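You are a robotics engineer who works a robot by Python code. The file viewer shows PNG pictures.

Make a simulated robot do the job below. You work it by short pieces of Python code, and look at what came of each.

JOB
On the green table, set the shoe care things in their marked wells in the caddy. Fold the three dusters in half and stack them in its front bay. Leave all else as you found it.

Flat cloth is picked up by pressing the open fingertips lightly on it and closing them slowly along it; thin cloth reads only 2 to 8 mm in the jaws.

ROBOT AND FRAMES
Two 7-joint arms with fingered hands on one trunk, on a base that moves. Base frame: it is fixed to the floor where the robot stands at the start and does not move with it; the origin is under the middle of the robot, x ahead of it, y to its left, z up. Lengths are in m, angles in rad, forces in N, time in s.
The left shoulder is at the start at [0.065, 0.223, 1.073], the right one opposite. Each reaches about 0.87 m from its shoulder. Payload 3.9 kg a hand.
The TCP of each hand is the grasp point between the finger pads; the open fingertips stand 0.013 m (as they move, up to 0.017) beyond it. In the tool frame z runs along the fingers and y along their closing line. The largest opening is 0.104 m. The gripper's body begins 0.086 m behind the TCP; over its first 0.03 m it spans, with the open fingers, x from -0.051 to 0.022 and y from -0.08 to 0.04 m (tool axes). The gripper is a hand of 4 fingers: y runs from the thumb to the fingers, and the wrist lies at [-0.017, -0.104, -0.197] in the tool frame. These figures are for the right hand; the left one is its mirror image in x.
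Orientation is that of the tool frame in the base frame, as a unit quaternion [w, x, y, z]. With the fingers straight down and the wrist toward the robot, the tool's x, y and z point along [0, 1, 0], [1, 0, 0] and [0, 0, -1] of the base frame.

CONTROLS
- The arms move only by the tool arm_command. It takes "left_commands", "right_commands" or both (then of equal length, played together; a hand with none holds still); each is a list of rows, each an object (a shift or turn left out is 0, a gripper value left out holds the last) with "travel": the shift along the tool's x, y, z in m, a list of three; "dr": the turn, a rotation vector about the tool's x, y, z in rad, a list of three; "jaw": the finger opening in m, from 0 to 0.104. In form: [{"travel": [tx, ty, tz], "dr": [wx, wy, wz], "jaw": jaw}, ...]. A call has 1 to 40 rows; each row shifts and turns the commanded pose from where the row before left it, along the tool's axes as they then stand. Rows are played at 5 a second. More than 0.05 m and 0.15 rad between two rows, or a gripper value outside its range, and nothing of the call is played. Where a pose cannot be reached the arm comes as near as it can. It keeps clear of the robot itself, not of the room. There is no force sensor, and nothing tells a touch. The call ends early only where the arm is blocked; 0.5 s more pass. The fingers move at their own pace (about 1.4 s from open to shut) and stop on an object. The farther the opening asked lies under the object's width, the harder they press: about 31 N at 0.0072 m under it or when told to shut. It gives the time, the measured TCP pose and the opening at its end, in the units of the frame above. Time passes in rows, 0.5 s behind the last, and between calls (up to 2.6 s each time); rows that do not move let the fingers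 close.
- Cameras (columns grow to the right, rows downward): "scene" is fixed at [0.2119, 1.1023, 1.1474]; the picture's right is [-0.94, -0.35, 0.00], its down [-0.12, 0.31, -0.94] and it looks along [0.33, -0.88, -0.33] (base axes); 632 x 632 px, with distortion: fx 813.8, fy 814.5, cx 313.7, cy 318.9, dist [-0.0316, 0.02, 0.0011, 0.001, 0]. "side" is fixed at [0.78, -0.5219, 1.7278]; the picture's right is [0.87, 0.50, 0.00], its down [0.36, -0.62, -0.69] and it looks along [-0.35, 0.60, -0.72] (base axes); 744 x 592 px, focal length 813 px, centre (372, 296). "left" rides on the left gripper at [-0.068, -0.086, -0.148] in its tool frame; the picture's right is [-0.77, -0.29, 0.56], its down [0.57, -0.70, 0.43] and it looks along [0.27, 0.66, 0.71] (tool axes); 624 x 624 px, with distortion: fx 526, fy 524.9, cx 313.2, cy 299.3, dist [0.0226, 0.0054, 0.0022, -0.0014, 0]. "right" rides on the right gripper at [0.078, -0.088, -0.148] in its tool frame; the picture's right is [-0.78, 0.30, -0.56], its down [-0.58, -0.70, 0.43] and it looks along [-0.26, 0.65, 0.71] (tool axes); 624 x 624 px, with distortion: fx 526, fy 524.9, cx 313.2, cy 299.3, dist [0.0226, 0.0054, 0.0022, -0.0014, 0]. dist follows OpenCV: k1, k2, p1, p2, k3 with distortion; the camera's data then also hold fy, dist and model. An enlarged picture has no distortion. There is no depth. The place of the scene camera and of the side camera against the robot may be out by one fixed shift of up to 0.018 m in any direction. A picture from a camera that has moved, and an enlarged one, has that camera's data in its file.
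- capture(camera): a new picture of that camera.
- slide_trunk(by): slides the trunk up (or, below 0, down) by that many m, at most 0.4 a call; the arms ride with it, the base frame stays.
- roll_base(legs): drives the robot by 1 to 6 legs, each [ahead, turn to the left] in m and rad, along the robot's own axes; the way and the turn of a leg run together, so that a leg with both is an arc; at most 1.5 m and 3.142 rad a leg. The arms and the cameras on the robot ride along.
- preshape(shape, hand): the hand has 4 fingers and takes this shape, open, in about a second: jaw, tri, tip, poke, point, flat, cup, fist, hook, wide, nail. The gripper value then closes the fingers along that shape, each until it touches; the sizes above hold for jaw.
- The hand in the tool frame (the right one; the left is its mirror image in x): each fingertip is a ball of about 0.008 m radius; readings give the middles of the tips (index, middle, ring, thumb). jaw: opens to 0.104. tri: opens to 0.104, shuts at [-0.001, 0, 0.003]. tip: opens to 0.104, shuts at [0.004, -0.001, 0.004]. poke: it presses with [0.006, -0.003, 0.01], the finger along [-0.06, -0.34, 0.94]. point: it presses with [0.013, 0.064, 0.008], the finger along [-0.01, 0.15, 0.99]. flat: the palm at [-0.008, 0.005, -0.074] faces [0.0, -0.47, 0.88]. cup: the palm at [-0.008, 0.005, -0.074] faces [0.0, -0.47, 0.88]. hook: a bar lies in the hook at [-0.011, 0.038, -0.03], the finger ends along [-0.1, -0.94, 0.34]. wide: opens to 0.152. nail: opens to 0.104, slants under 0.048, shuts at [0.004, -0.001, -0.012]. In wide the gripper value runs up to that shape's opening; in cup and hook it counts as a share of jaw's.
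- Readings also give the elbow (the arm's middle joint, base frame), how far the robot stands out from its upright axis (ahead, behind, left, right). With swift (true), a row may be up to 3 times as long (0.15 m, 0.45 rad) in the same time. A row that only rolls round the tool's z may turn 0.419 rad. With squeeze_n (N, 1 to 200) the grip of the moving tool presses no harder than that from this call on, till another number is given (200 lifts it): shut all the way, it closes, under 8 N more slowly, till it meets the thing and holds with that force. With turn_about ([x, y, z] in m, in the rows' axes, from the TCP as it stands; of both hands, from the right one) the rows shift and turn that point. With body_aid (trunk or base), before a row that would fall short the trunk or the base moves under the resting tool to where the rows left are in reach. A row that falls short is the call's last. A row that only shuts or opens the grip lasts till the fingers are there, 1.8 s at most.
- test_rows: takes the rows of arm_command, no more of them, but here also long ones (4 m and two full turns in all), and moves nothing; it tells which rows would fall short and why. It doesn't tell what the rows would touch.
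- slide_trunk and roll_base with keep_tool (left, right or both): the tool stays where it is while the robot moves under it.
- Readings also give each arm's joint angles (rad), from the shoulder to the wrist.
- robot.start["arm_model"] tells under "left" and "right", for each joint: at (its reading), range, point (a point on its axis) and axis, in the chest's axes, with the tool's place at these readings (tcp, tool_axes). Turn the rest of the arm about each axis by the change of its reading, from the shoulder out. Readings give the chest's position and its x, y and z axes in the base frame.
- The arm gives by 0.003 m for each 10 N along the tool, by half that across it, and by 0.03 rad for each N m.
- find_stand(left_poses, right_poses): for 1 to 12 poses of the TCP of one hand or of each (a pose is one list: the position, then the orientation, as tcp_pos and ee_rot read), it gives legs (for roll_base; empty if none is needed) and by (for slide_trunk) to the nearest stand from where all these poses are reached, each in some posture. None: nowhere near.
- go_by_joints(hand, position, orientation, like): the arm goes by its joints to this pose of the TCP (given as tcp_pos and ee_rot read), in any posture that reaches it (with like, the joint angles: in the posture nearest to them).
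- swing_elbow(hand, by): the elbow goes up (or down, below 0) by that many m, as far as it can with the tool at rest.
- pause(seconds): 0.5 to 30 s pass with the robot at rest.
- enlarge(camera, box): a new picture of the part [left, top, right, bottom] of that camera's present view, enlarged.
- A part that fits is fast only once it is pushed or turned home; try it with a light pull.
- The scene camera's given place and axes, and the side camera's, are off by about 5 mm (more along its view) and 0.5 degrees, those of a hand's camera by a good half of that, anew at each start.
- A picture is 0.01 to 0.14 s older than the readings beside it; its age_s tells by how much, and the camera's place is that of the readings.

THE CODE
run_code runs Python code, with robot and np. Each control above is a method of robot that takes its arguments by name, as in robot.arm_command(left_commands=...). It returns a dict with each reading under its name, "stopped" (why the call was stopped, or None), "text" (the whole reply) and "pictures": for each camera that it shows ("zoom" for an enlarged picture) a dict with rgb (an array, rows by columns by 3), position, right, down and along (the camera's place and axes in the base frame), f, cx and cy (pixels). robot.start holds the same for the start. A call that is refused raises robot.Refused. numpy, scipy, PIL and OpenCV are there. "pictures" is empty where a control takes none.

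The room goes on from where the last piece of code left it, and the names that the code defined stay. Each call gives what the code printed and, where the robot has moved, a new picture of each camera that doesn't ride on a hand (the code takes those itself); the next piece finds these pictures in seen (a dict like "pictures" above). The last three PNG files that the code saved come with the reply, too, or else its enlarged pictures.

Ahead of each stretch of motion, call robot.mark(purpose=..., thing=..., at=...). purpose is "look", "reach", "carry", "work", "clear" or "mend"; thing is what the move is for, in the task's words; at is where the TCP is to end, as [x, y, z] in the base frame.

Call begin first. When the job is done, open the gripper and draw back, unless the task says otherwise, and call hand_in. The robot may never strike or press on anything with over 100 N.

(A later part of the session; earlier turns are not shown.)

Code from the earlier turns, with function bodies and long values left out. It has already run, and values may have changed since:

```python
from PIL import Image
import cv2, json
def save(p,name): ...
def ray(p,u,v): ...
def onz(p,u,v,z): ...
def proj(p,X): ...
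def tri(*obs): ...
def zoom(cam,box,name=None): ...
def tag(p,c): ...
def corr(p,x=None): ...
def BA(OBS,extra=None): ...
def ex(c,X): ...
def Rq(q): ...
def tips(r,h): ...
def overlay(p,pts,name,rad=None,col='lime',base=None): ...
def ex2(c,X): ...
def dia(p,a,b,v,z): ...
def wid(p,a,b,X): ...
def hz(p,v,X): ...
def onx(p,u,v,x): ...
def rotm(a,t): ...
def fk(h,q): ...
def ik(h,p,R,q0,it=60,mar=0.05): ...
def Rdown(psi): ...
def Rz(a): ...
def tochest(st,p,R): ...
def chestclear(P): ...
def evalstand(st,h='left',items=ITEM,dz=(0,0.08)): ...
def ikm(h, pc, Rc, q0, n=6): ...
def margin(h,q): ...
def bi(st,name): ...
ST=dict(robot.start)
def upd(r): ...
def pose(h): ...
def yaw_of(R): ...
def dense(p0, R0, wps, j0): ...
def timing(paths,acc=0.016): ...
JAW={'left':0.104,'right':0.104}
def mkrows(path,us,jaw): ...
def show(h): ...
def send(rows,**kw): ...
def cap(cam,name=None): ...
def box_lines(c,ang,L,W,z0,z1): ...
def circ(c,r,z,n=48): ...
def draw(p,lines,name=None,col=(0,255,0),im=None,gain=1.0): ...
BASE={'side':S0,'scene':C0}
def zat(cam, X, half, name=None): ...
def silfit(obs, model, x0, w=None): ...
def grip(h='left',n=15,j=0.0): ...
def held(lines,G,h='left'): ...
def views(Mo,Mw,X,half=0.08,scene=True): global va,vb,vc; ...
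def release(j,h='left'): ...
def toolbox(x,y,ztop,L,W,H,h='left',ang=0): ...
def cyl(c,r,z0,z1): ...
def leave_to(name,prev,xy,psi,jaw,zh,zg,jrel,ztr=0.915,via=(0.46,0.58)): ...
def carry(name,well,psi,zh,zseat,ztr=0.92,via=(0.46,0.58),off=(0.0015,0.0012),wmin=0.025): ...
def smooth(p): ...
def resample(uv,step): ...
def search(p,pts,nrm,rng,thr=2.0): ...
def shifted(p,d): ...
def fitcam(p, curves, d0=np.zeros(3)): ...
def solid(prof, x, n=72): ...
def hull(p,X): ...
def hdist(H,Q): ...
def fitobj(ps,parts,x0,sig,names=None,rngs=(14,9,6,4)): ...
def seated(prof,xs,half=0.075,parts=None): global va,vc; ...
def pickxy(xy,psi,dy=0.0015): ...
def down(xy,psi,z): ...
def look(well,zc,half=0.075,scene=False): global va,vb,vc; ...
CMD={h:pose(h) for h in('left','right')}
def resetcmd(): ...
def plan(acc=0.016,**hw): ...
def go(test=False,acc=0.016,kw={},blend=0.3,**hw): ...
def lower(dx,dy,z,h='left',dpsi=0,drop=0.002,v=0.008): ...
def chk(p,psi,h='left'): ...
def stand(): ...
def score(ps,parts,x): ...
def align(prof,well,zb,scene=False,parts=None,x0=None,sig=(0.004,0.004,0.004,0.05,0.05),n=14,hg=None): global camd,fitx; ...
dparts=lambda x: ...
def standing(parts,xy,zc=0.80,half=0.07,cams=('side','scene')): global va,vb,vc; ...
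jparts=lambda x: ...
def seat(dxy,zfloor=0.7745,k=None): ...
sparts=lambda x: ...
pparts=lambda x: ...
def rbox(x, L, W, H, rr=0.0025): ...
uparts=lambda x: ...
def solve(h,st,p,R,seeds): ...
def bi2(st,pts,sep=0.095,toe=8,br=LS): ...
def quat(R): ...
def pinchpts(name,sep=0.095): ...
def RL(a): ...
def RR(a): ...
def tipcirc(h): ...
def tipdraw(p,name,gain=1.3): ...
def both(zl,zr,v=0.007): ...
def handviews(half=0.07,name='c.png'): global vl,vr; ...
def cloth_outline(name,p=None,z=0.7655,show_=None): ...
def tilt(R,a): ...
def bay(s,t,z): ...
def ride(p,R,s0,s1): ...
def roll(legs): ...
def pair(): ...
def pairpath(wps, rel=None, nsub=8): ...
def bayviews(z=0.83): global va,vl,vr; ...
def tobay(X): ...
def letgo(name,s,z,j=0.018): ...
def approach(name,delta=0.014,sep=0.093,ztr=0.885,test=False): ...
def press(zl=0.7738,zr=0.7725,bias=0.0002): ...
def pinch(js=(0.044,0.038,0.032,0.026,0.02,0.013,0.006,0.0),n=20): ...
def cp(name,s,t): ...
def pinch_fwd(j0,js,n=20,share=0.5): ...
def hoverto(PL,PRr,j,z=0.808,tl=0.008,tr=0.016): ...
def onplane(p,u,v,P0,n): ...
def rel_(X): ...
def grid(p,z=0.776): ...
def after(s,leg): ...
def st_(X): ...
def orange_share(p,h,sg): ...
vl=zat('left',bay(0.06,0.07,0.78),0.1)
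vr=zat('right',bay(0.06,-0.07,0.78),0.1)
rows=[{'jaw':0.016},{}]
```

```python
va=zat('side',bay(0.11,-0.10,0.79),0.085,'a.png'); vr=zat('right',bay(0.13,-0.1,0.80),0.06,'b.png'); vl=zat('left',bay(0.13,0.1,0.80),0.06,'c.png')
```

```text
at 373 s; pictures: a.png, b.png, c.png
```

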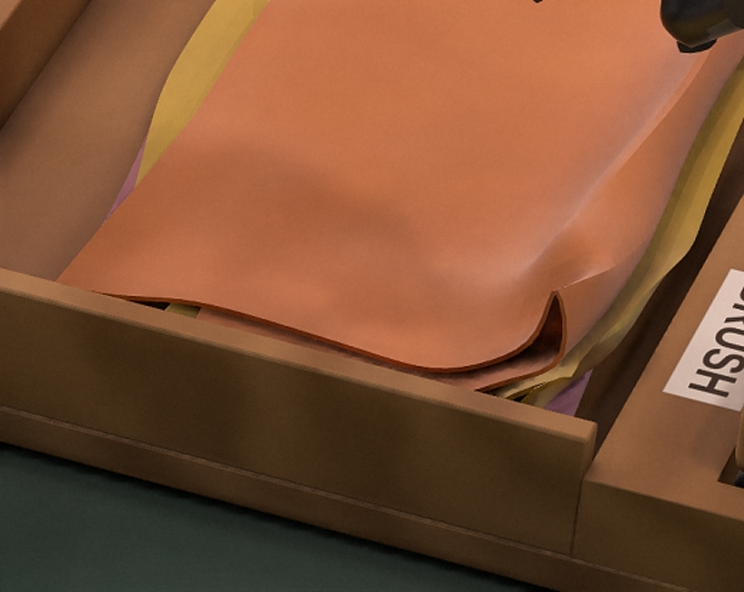

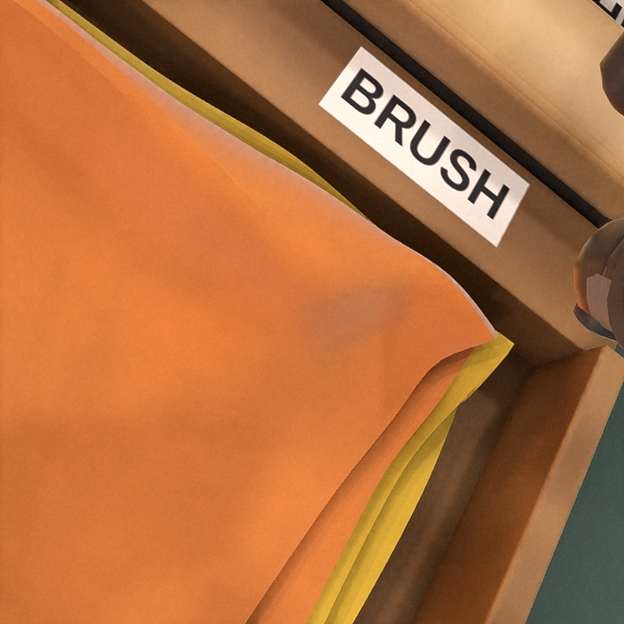

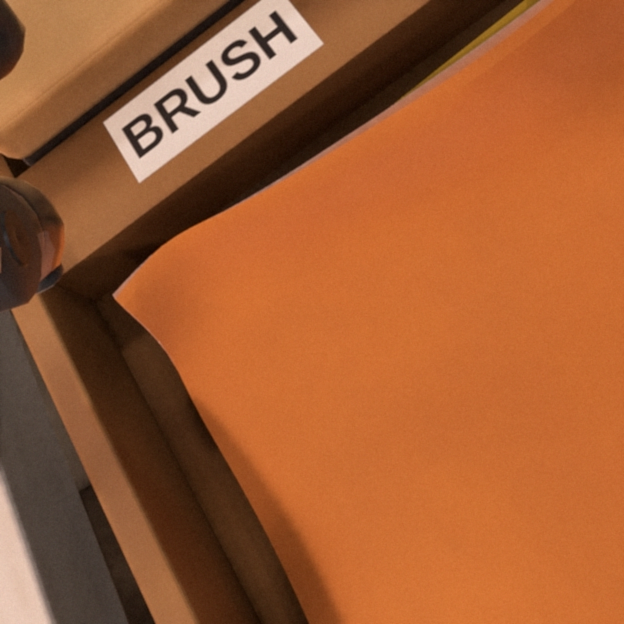

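```python
X,e=tri((va,556,292),(vr,496,337)); print('apex',tobay(X),e)
for z in (0.78,0.785,0.79):
    print(z,'top corner<=',tobay(onz(va,58,280,z)),'bottom edge',tobay(onz(va,197,312,z)),'yellow edge',tobay(onz(va,165,308,z)))
vb=zat('side',bay(0.05,-0.11,0.785),0.045,'a.png')
vc=zat('side',bay(0.06,0.11,0.785),0.055,'b.png')
```

```text
apex [ 0.1607 -0.1176  0.8216] [0.002, 0.002]
0.78 top corner<= [ 0.0414 -0.1004  0.78  ] bottom edge [ 0.0753 -0.099   0.78  ] yellow edge [ 0.068  -0.1006  0.78  ]
0.785 top corner<= [ 0.0436 -0.1073  0.785 ] bottom edge [ 0.0773 -0.1059  0.785 ] yellow edge [ 0.07   -0.1075  0.785 ]
0.79 top corner<= [ 0.0458 -0.1142  0.79  ] bottom edge [ 0.0793 -0.1128  0.79  ] yellow edge [ 0.0721 -0.1144  0.79  ]
at 373 s; pictures: a.png, b.png
```

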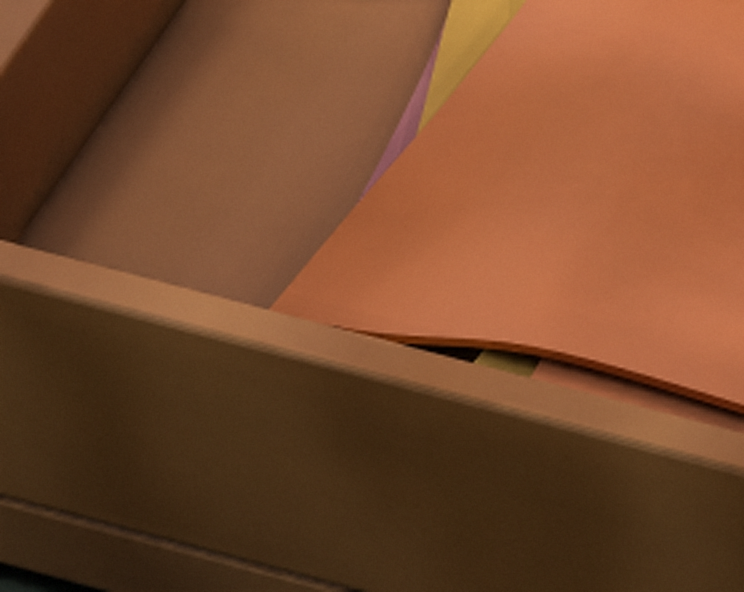

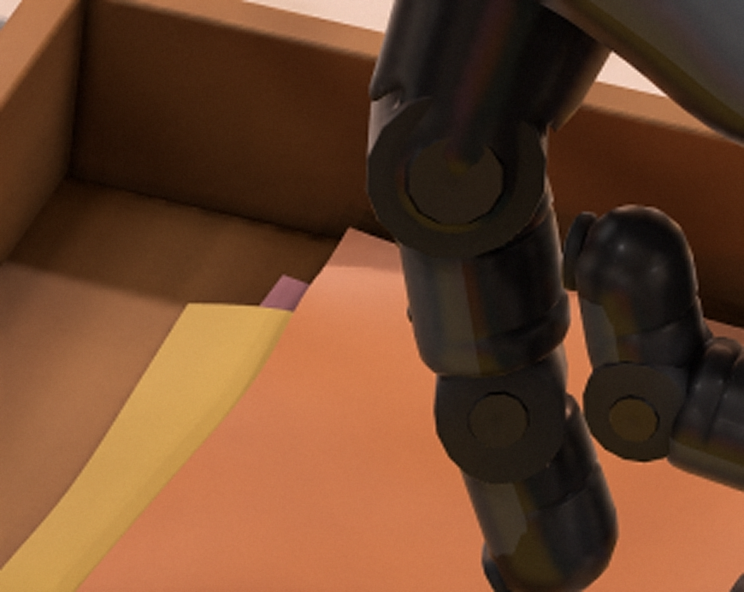

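```python
W=pairpath([dict(p=bay(0.02,-0.02,0.99),v=0.035,j=0.1)])
r=go(test=True,**W)
if 'every row is in reach' in r['text']:
    robot.mark(purpose='clear',thing='dusters',at=[float(x) for x in W['right'][-1]['p']])
    go(**W)
    va=zat('side',bay(0.10,0,0.79),0.15,'a.png')
    vl=zat('left',bay(0.10,0.04,0.79),0.13); vr=zat('right',bay(0.10,-0.04,0.79),0.13)
    Image.fromarray(np.hstack([draw(vl,[],gain=1.1),draw(vr,[],gain=1.1)])).save('c.png')
```

```text
rows 7
every row is in reach
left fingertips at the last pose, as now bent (base frame): [[0.218, 0.922, 0.987], [0.218, 0.941, 0.987], [0.194, 0.96, 1.045], [0.185, 0.93, 0.988]]
right fingertips at the last pose, as now bent (base frame): [[0.235, 0.731, 0.986], [0.24, 0.712, 0.986], [0.22, 0.689, 1.043], [0.205, 0.717, 0.986]]
rows 7
left tcp [0.2021 0.9293 0.9911] yaw -0.16 z-axis [ 0.0255  0.0028 -0.9997] w 0.0872 q [ 0.23  0.81  0.12  1.91  1.08 -1.45 -0.25]
right tcp [0.2218 0.7201 0.9897] yaw 11.77 z-axis [ 0.0163  0.0074 -0.9998] w 0.0856 q [ 1.63  0.21 -1.54  1.73  1.02 -1.69  2.22]
at 375 s; pictures: scene, side, a.png, c.png
```

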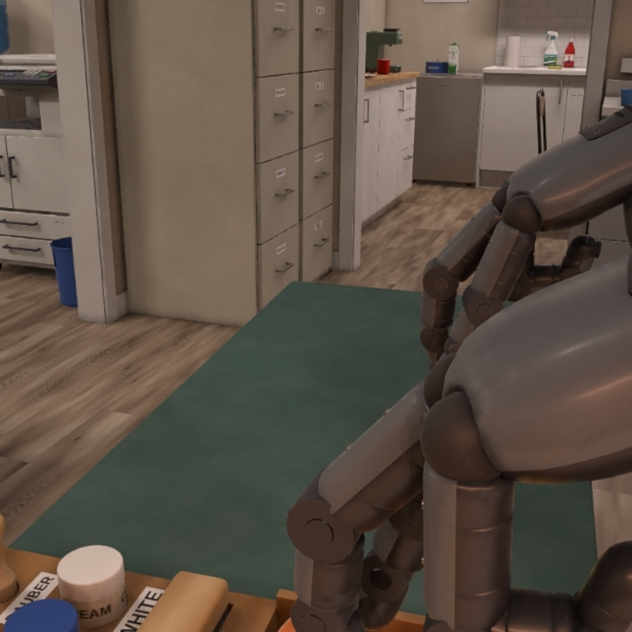

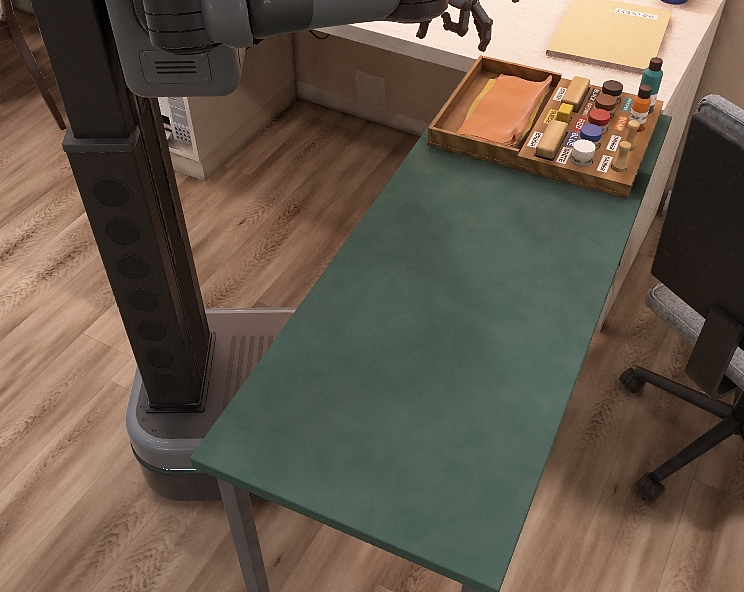

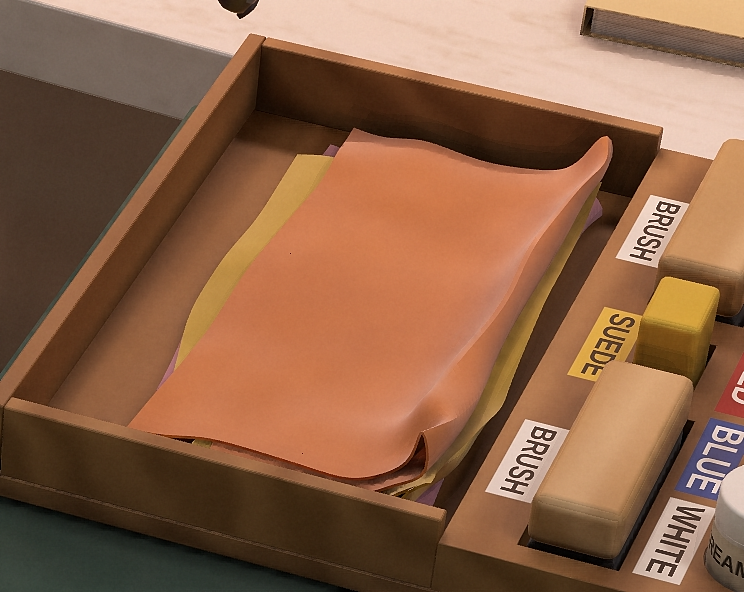

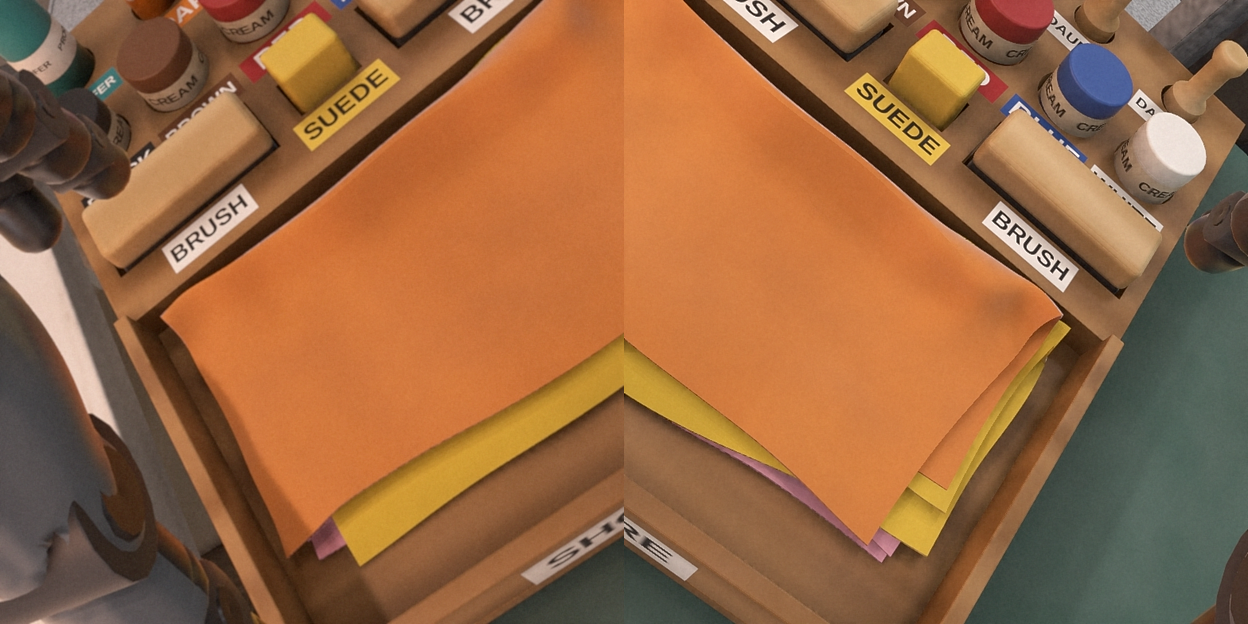

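```python
P={}
for nm,u,v,z in (('orange top R',245,545,0.779),('orange bottom R',324,489,0.782),('yellow top R',322,512,0.779),('yellow bottom R',305,556,0.776),('pink top R',268,555,0.774),('pink bottom R',258,562,0.771)):
    P[nm]=tobay(onz(vr,u,v,z)); print(nm,P[nm])
for nm,u,v,z in (('orange top L',288,557,0.778),('yellow bottom L',360,566,0.772),('pink bottom L',320,559,0.771)):
    P[nm]=tobay(onz(vl,u,v,z)); print(nm,P[nm])
print('orange R gap',np.linalg.norm(P['orange top R']-P['orange bottom R']),'yellow R gap',np.linalg.norm(P['yellow top R']-P['yellow bottom R']))
print('apex L',tobay(tri((va,608,137),(vl,161,316))[0]),'apex R',tobay(tri((va,421,432),(vr,438,317))[0]))
zl=zat('left',bay(0.06,0.12,0.78),0.04); zr=zat('right',bay(0.06,-0.11,0.78),0.045)
Image.fromarray(np.hstack([draw(zl,[],gain=1.3),draw(zr,[],gain=1.2)])).save('c.png')
zat('side',bay(0.29,0,0.82),0.15,'a.png')
```

```text
orange top R [ 0.0431 -0.1141  0.779 ]
orange bottom R [ 0.0793 -0.1278  0.782 ]
yellow top R [ 0.0722 -0.1331  0.779 ]
yellow bottom R [ 0.0546 -0.1376  0.776 ]
pink top R [ 0.047 -0.125  0.774]
pink bottom R [ 0.0436 -0.1237  0.771 ]
orange top L [0.0577 0.1368 0.778 ]
yellow bottom L [0.0411 0.1145 0.772 ]
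pink bottom L [0.0523 0.1275 0.771 ]
orange R gap 0.03882177224187479 yellow R gap 0.01841222420024262
apex L [0.1654 0.1241 0.8162] apex R [ 0.16   -0.1194  0.8218]
at 375 s; pictures: c.png, a.png
```

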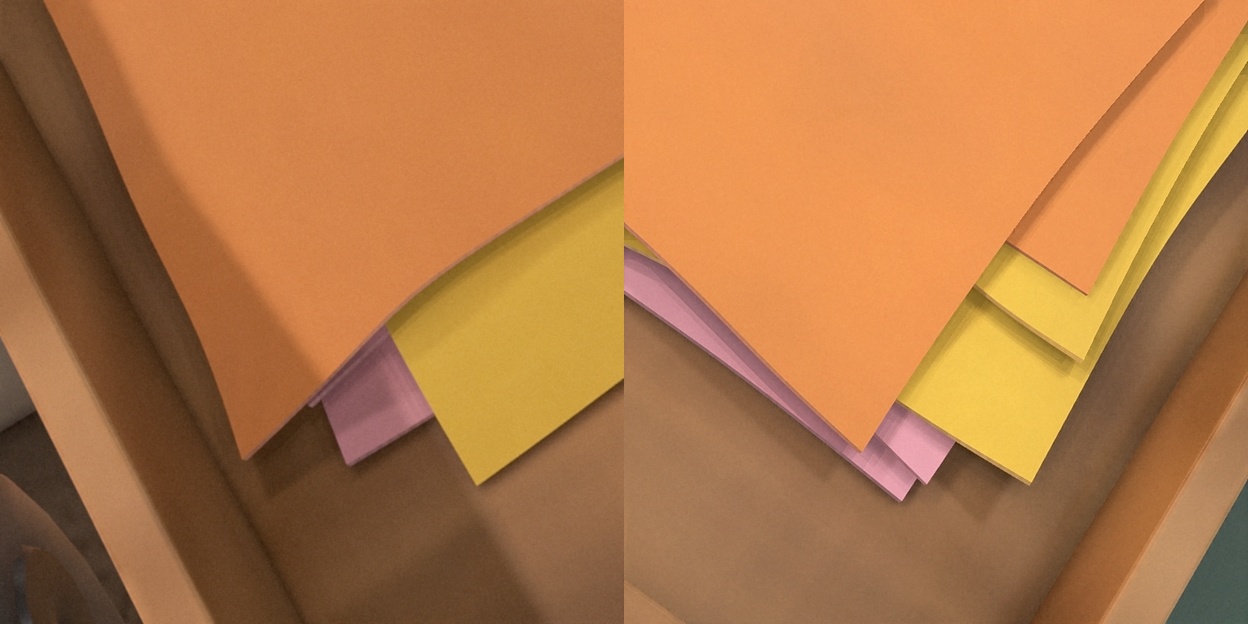

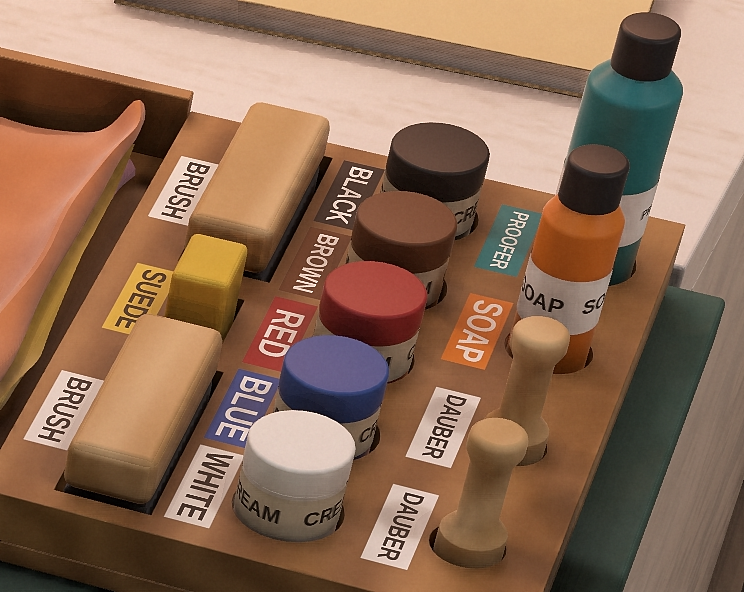

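```python
robot.mark(purpose='mend',thing='orange duster',at=bay(0.09,-0.097,0.796).tolist())
Rr_=tilt(RR(5.5),0.009)
W=dict(right=[dict(p=bay(0.106,-0.097,0.86),R=Rr_,b=0.03,v=0.03,j=0.018),dict(p=bay(0.108,-0.097,0.806),v=0.016,b=0.0),dict(p=bay(0.108,-0.097,0.7945),v=0.005)])
r=go(test=True,acc=0.01,**W)
if 'every row is in reach' in r['text']:
    go(blend=0,acc=0.01,**W)
    print('short by',pose('right')[0][2]-CMD['right'][0][2],tips(ST,'right')[[0,1,3],2],ST['right_fingertips'])
    va=zat('side',bay(0.10,-0.10,0.79),0.09,'a.png'); vr=zat('right',bay(0.09,-0.09,0.785),0.075,'b.png')
```

```text
rows 13
every row is in reach
right fingertips at the last pose, as now bent (base frame): [[0.36, 0.779, 0.791], [0.366, 0.757, 0.791], [0.305, 0.725, 0.848], [0.25, 0.745, 0.792]]
rows 13
right tcp [0.307  0.7558 0.7945] yaw 11.29 z-axis [ 0.0103 -0.0032 -0.9999] w 0.0184 q [ 1.32 -0.04 -1.8   1.07  0.8  -1.28  2.06]
short by 0.0 [0.7906 0.7906 0.7914] [[0.0085, 0.0171, 0.004], [-0.0108, 0.0171, 0.0041], [-0.0296, -0.0071, -0.0542], [0.0008, -0.0173, 0.0029]]
at 378 s; pictures: scene, side, a.png, b.png
```

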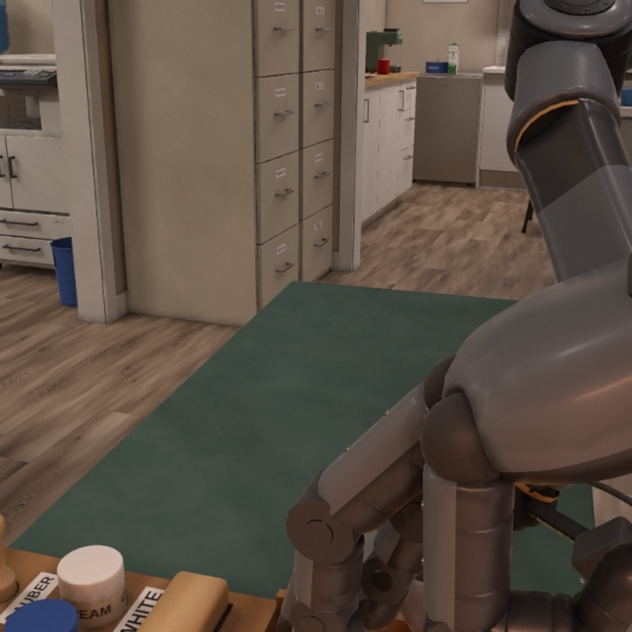

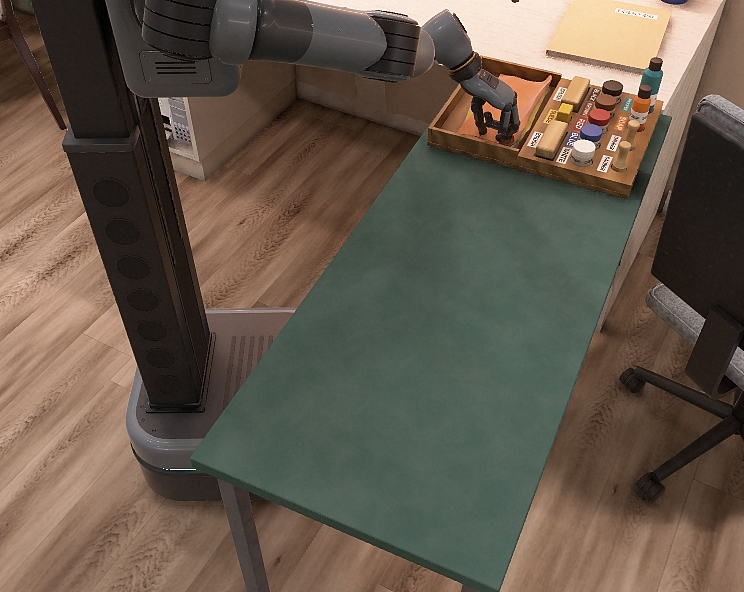

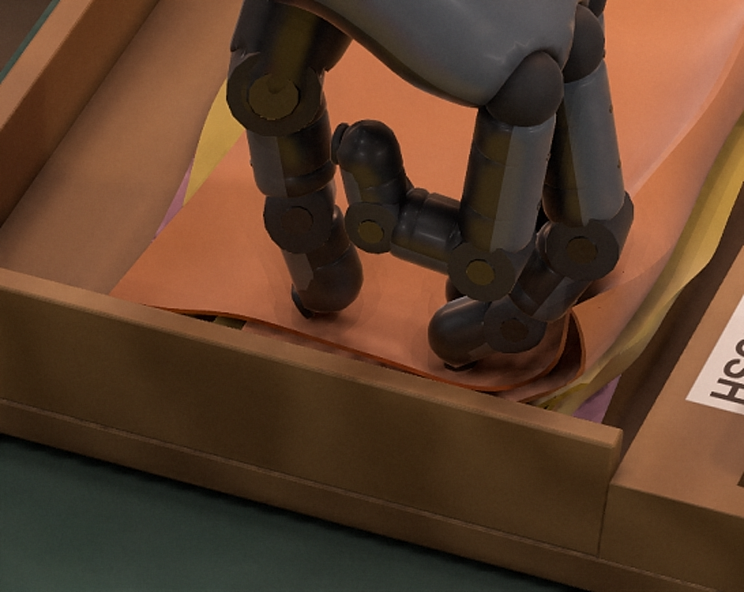

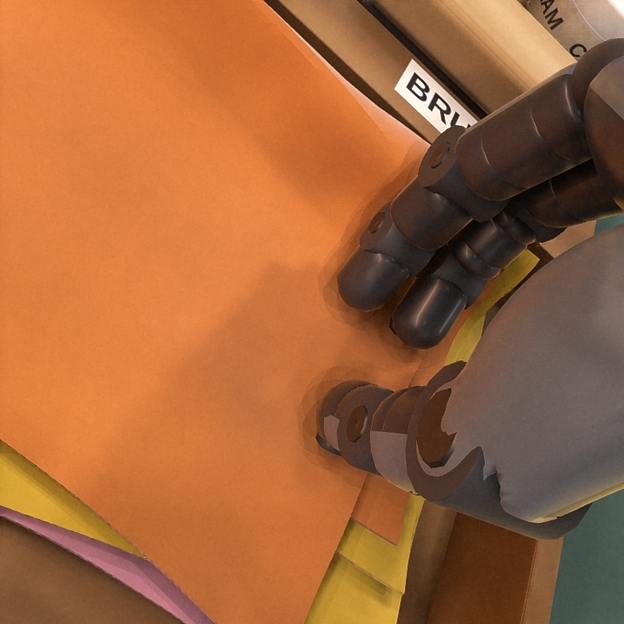

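```python
go(blend=0,acc=0.006,right=[dict(p=bay(0.108,-0.097,0.7912),v=0.003,b=0.0),dict(p=bay(0.088,-0.097,0.7912),v=0.004)])
print('short by',pose('right')[0][2]-CMD['right'][0][2],tips(ST,'right')[[0,1,3],2])
va=zat('side',bay(0.10,-0.10,0.79),0.09,'a.png'); vr=zat('right',bay(0.07,-0.09,0.785),0.08,'b.png')
```

```text
rows 7
right tcp [0.2882 0.7546 0.7925] yaw 11.20 z-axis [ 0.0143 -0.0014 -0.9999] w 0.0176 q [ 1.31 -0.06 -1.8   1.09  0.78 -1.31  2.1 ]
short by 0.0012999999999999678 [0.7887 0.7891 0.7893]
at 380 s; pictures: scene, side, a.png, b.png
```

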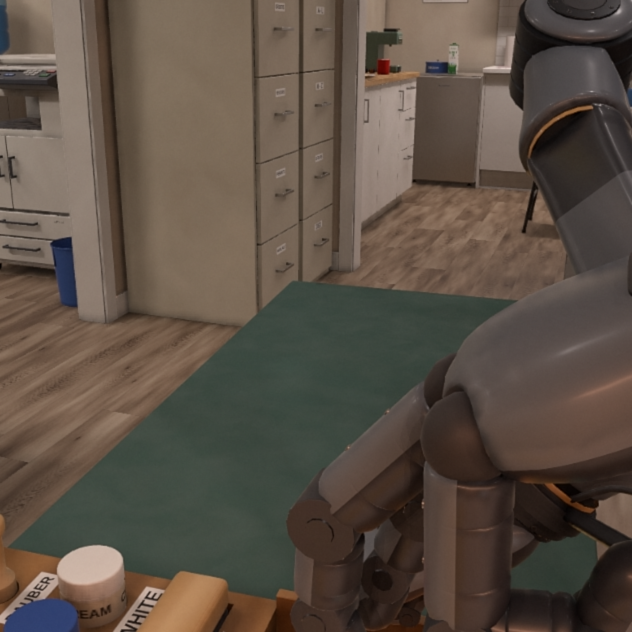

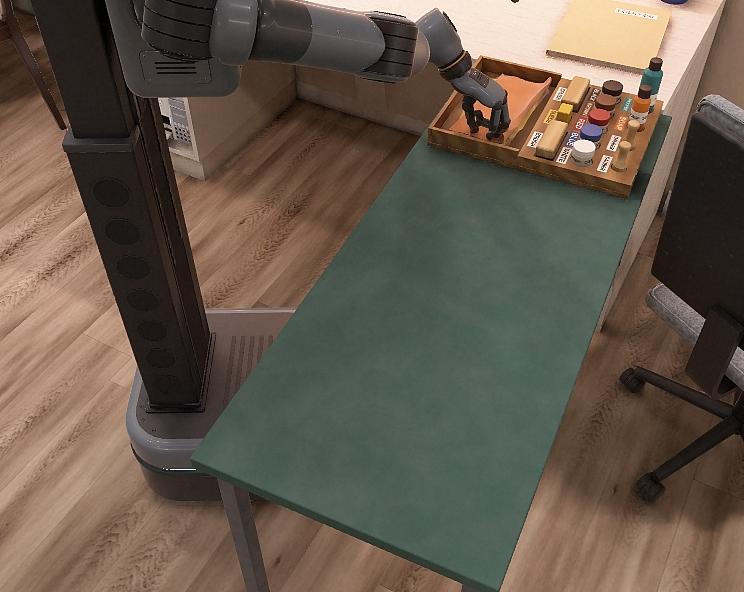

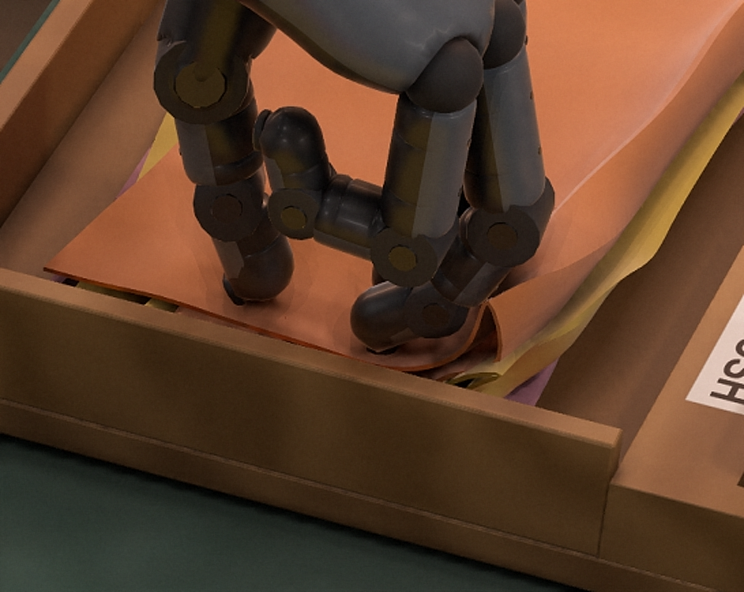

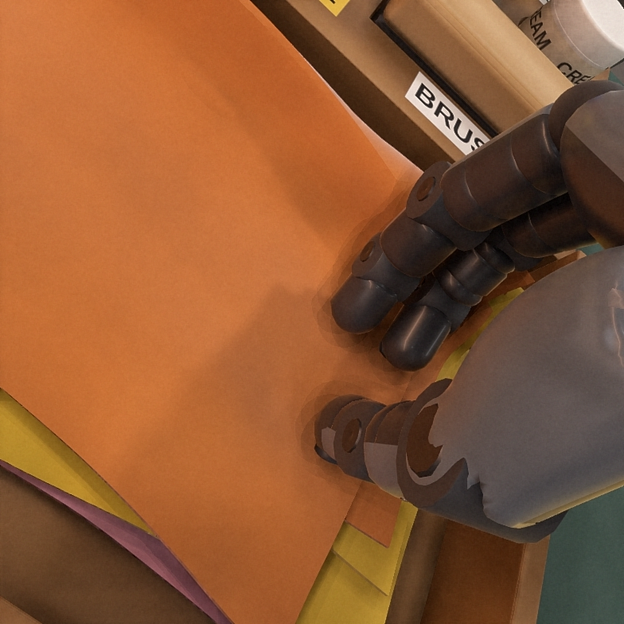

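```python
go(blend=0,acc=0.006,right=[dict(p=bay(0.089,-0.098,0.802),v=0.006,b=0.003),dict(p=bay(0.112,-0.099,0.805),v=0.007,b=0.006),dict(p=bay(0.132,-0.099,0.810),v=0.006)])
print('short by',pose('right')[0][2]-CMD['right'][0][2])
va=zat('side',bay(0.10,-0.10,0.79),0.09,'a.png'); vr=cap('right'); Image.fromarray(draw(vr,[],gain=1.1)).save('b.png')
```

```text
rows 9
right tcp [0.3317 0.7562 0.8102] yaw 11.20 z-axis [ 0.0115 -0.0017 -0.9999] w 0.017 q [ 1.33  0.   -1.76  1.07  0.8  -1.28  2.01]
short by 0.00019999999999997797
at 382 s; pictures: scene, side, a.png, b.png
```

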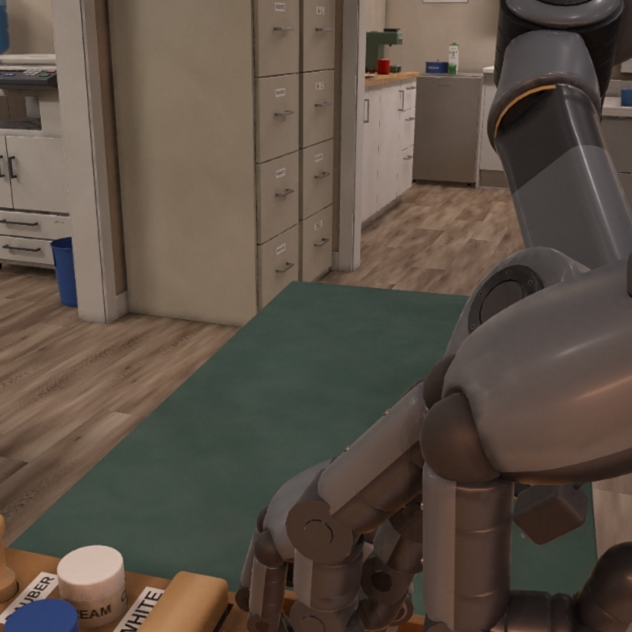

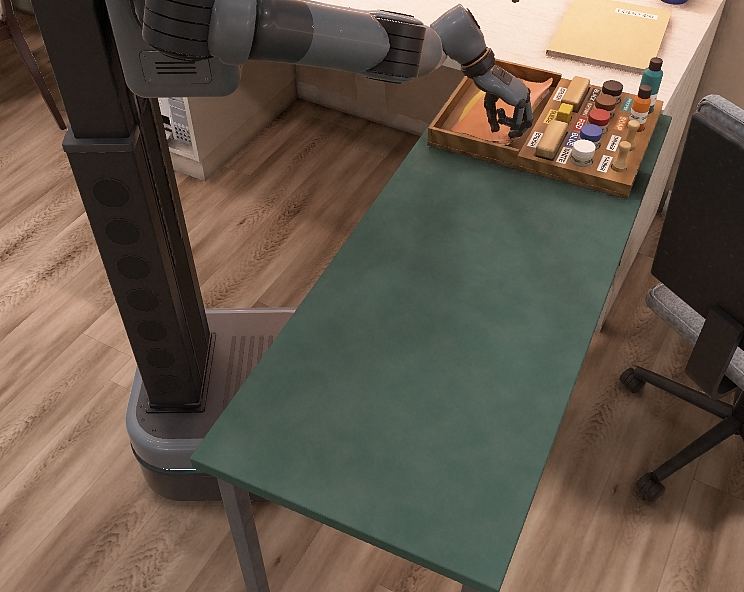

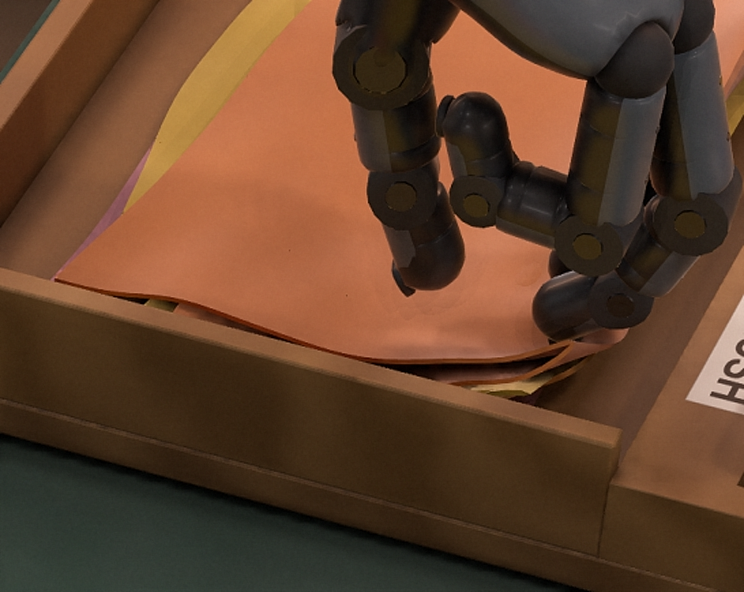

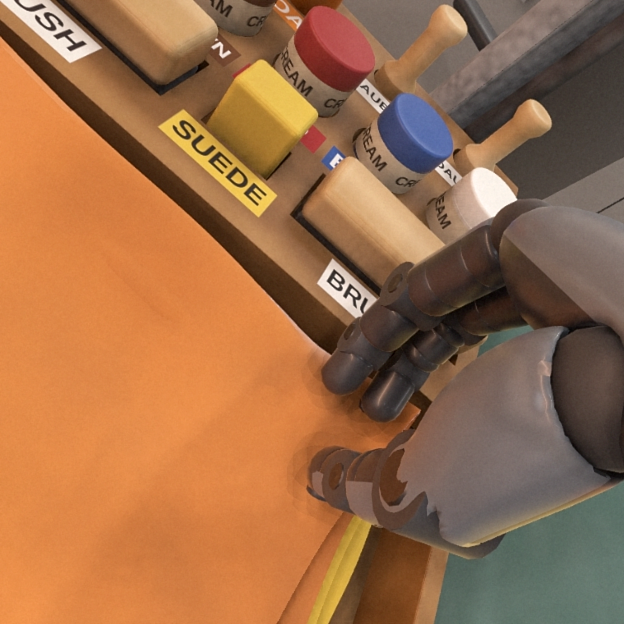

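```python
go(blend=0,acc=0.006,right=[dict(p=bay(0.122,-0.099,0.822),v=0.008,b=0.005),dict(p=bay(0.086,-0.097,0.816),v=0.012,b=0.008),dict(p=bay(0.084,-0.097,0.7952),v=0.006)])
va=zat('side',bay(0.10,-0.10,0.79),0.09,'a.png'); vr0=zat('right',bay(0.06,-0.10,0.785),0.06)
go(blend=0,acc=0.005,right=[dict(p=bay(0.096,-0.099,0.7955),v=0.004)])
print('short by',pose('right')[0][2]-CMD['right'][0][2])
va=zat('side',bay(0.10,-0.10,0.79),0.09,'b.png'); vr=zat('right',bay(0.06,-0.10,0.785),0.06)
def grid2(p,z=0.781):
    im=np.ascontiguousarray(draw(p,[],gain=1.1))
    for s in (0.02,0.04,0.06,0.08):
        uv=proj(p,np.array([bay(s,t,z) for t in np.linspace(-0.145,-0.02,8)])).astype(int)
        cv2.polylines(im,[uv.reshape(-1,1,2)],False,(0,255,255) if s==0.04 else (255,255,255),1)
    return im
Image.fromarray(np.hstack([grid2(vr0),grid2(vr)])).save('c.png')
```

```text
rows 9
right tcp [0.2828 0.7543 0.7952] yaw 11.20 z-axis [ 0.0115 -0.0017 -0.9999] w 0.017 q [ 1.31 -0.06 -1.78  1.11  0.78 -1.33  2.1 ]
rows 4
right tcp [0.2947 0.7535 0.7953] yaw 11.29 z-axis [ 0.0115 -0.0017 -0.9999] w 0.0172 q [ 1.31 -0.04 -1.78  1.1   0.78 -1.31  2.08]
short by -0.00019999999999997797
at 386 s; pictures: scene, side, a.png, b.png, c.png
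```

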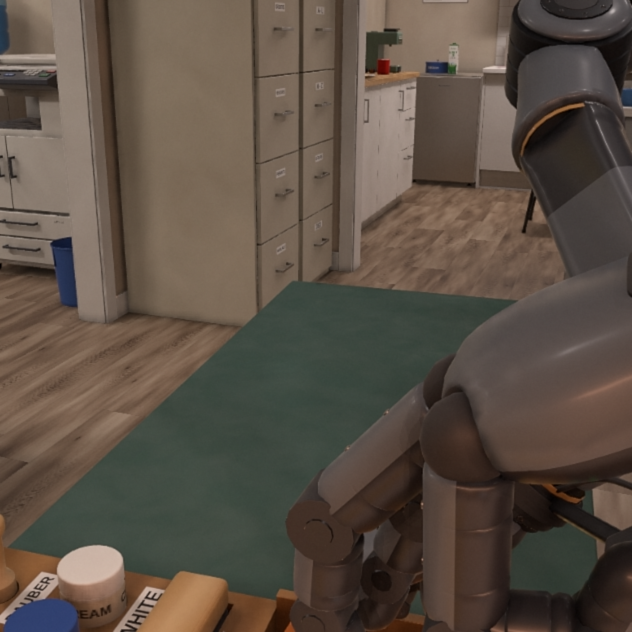

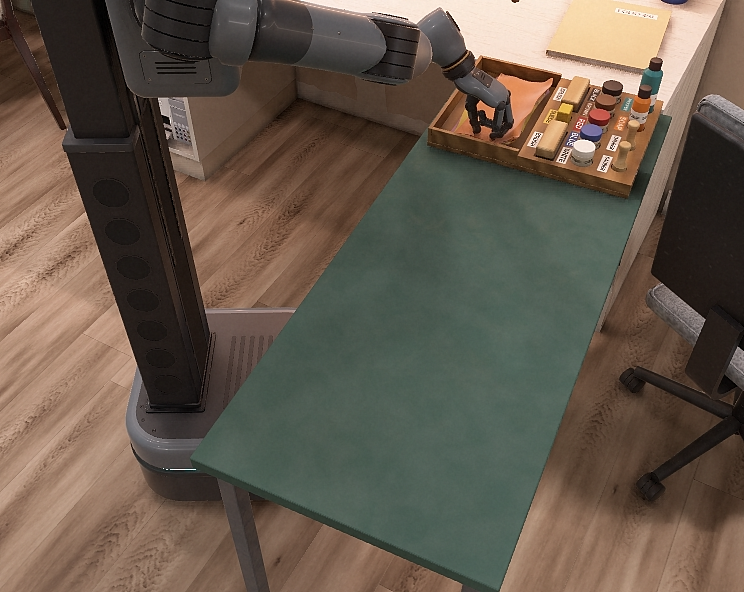

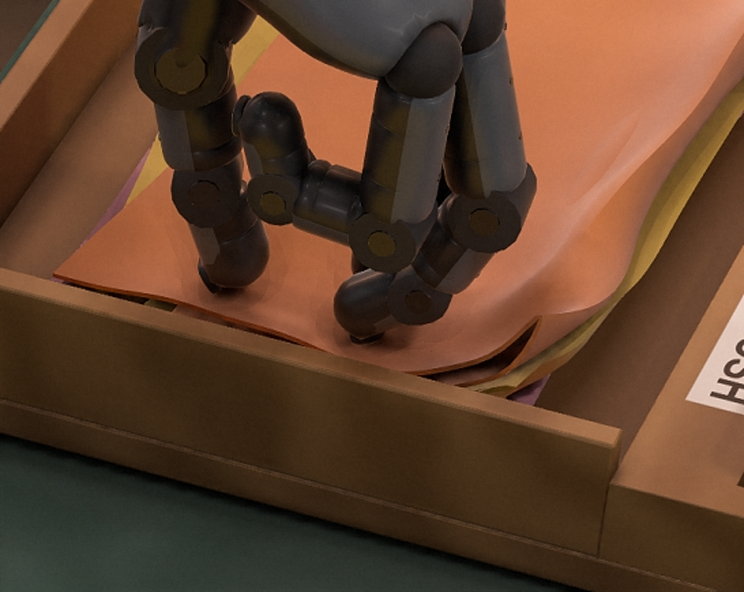

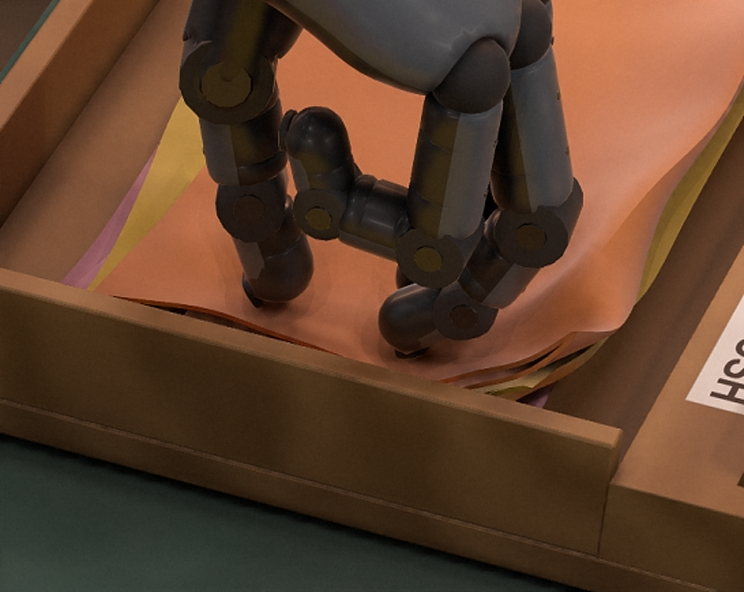

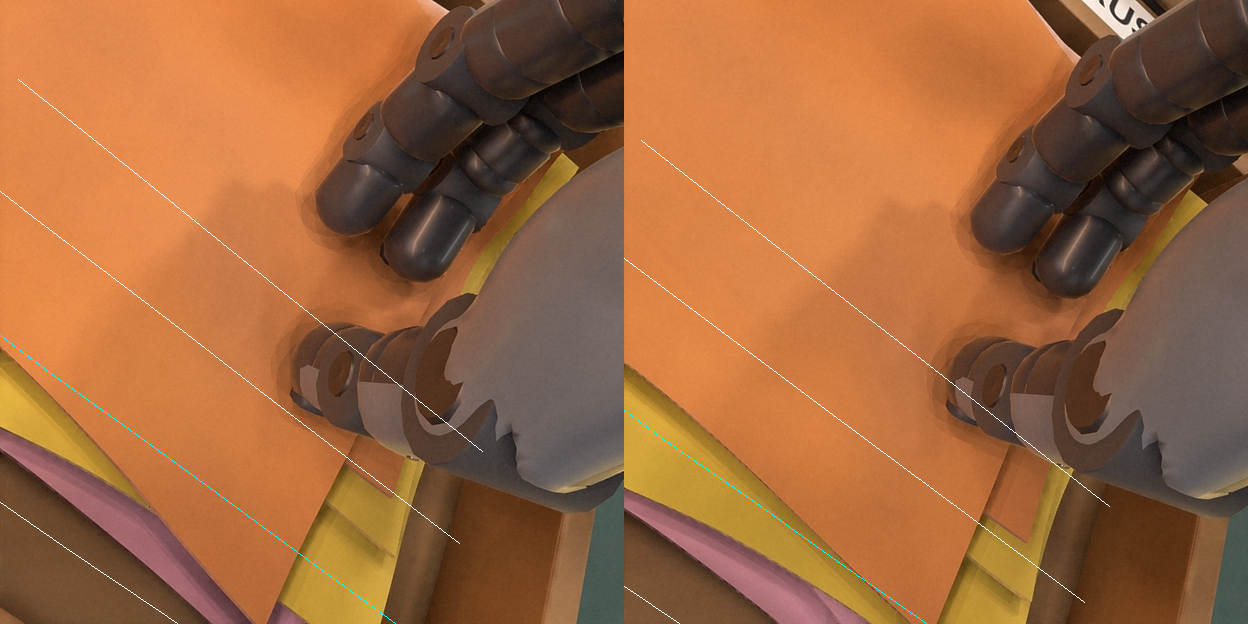

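```python
print('fold tip',tobay(onz(va,622,327,0.803)),tobay(onz(va,578,333,0.803)))
go(acc=0.006,right=[dict(p=bay(0.101,-0.103,0.7955),v=0.003,b=0.0),dict(p=bay(0.099,-0.103,0.815),v=0.008,b=0.005),dict(p=bay(0.07,-0.105,0.87),v=0.025)])
va=zat('side',bay(0.10,-0.03,0.79),0.14,'a.png'); vr=zat('right',bay(0.09,-0.09,0.785),0.085)
Image.fromarray(grid2(vr)).save('c.png')
```

```text
fold tip [ 0.1673 -0.0946  0.803 ] [ 0.1585 -0.1013  0.803 ]
rows 10
right tcp [0.2703 0.7449 0.8696] yaw 11.20 z-axis [ 0.0128 -0.0002 -0.9999] w 0.0172 q [ 1.42  0.08 -1.68  1.39  0.83 -1.48  2.13]
at 388 s; pictures: scene, side, a.png, c.png
```

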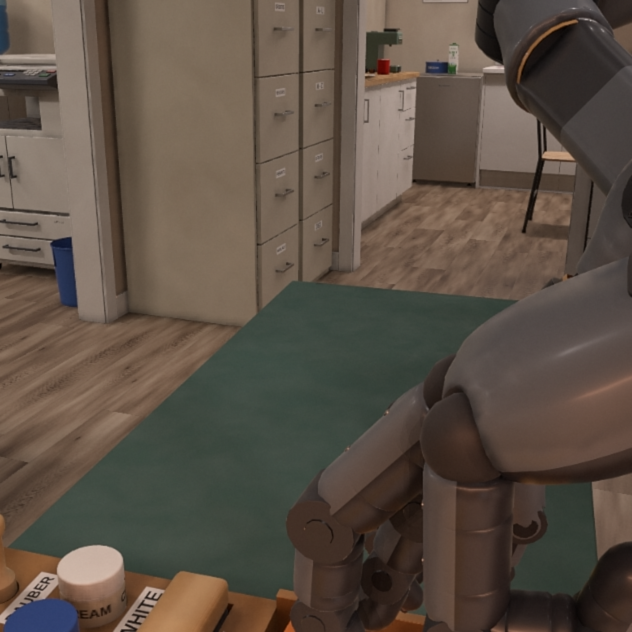

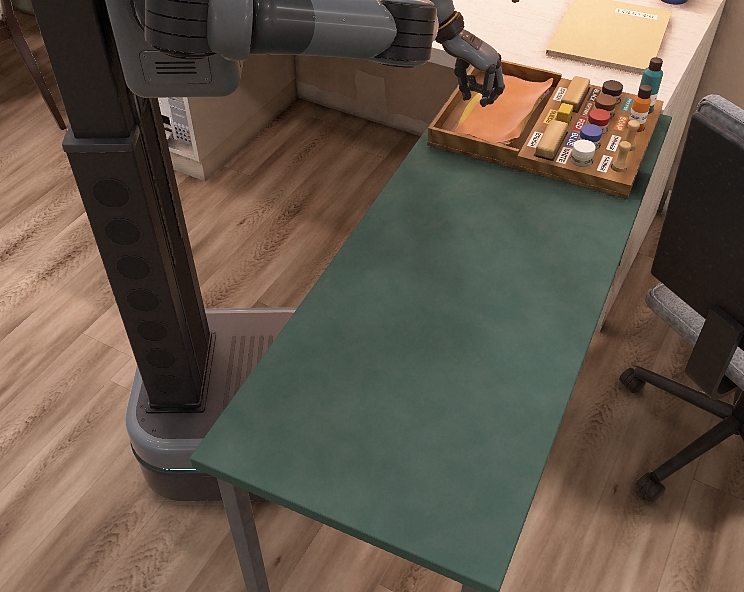

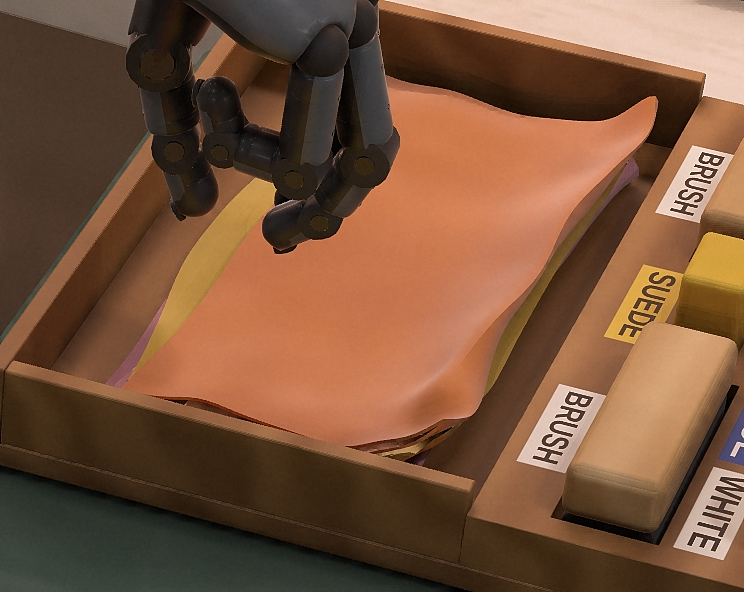

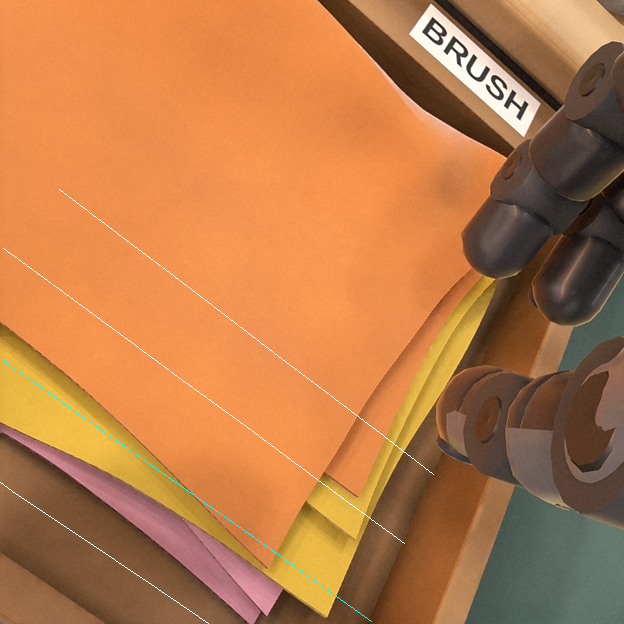

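```python
a1=tobay(onz(vr,268,569,0.78)); a2=tobay(onz(vr,358,497,0.782)); print(a1,a2,np.linalg.norm(a1-a2))
tgt=bay(0.02,-0.13,0.99)
robot.mark(purpose='clear',thing='dusters',at=tgt.tolist())
go(right=[dict(p=tgt,v=0.035,j=0.1)])
va=zat('side',bay(0.18,0,0.80),0.24,'a.png')
vl=zat('left',bay(0.10,0.04,0.79),0.13); vr=zat('right',bay(0.10,-0.04,0.79),0.13)
Image.fromarray(np.hstack([draw(vl,[],gain=1.1),draw(vr,[],gain=1.1)])).save('c.png')
Image.fromarray(np.hstack([np.asarray(BASE['side']['rgb']).astype(np.uint8),np.asarray(cap('side')['rgb']).astype(np.uint8)])).save('b.png')
show('left')
```

```text
[ 0.0365 -0.1151  0.78  ] [ 0.0622 -0.1272  0.782 ] 0.02847630594020229
rows 6
right tcp [0.2223 0.715  0.99  ] yaw 11.29 z-axis [ 0.0128 -0.0002 -0.9999] w 0.0818 q [ 1.59  0.21 -1.5   1.74  0.99 -1.74  2.2 ]
left tcp [0.2022 0.9296 0.9909] yaw -0.16 z-axis [ 0.024   0.0014 -0.9997] w 0.0948 q [ 0.23  0.81  0.12  1.91  1.08 -1.45 -0.24]
at 390 s; pictures: scene, side, a.png, c.png, b.png
```

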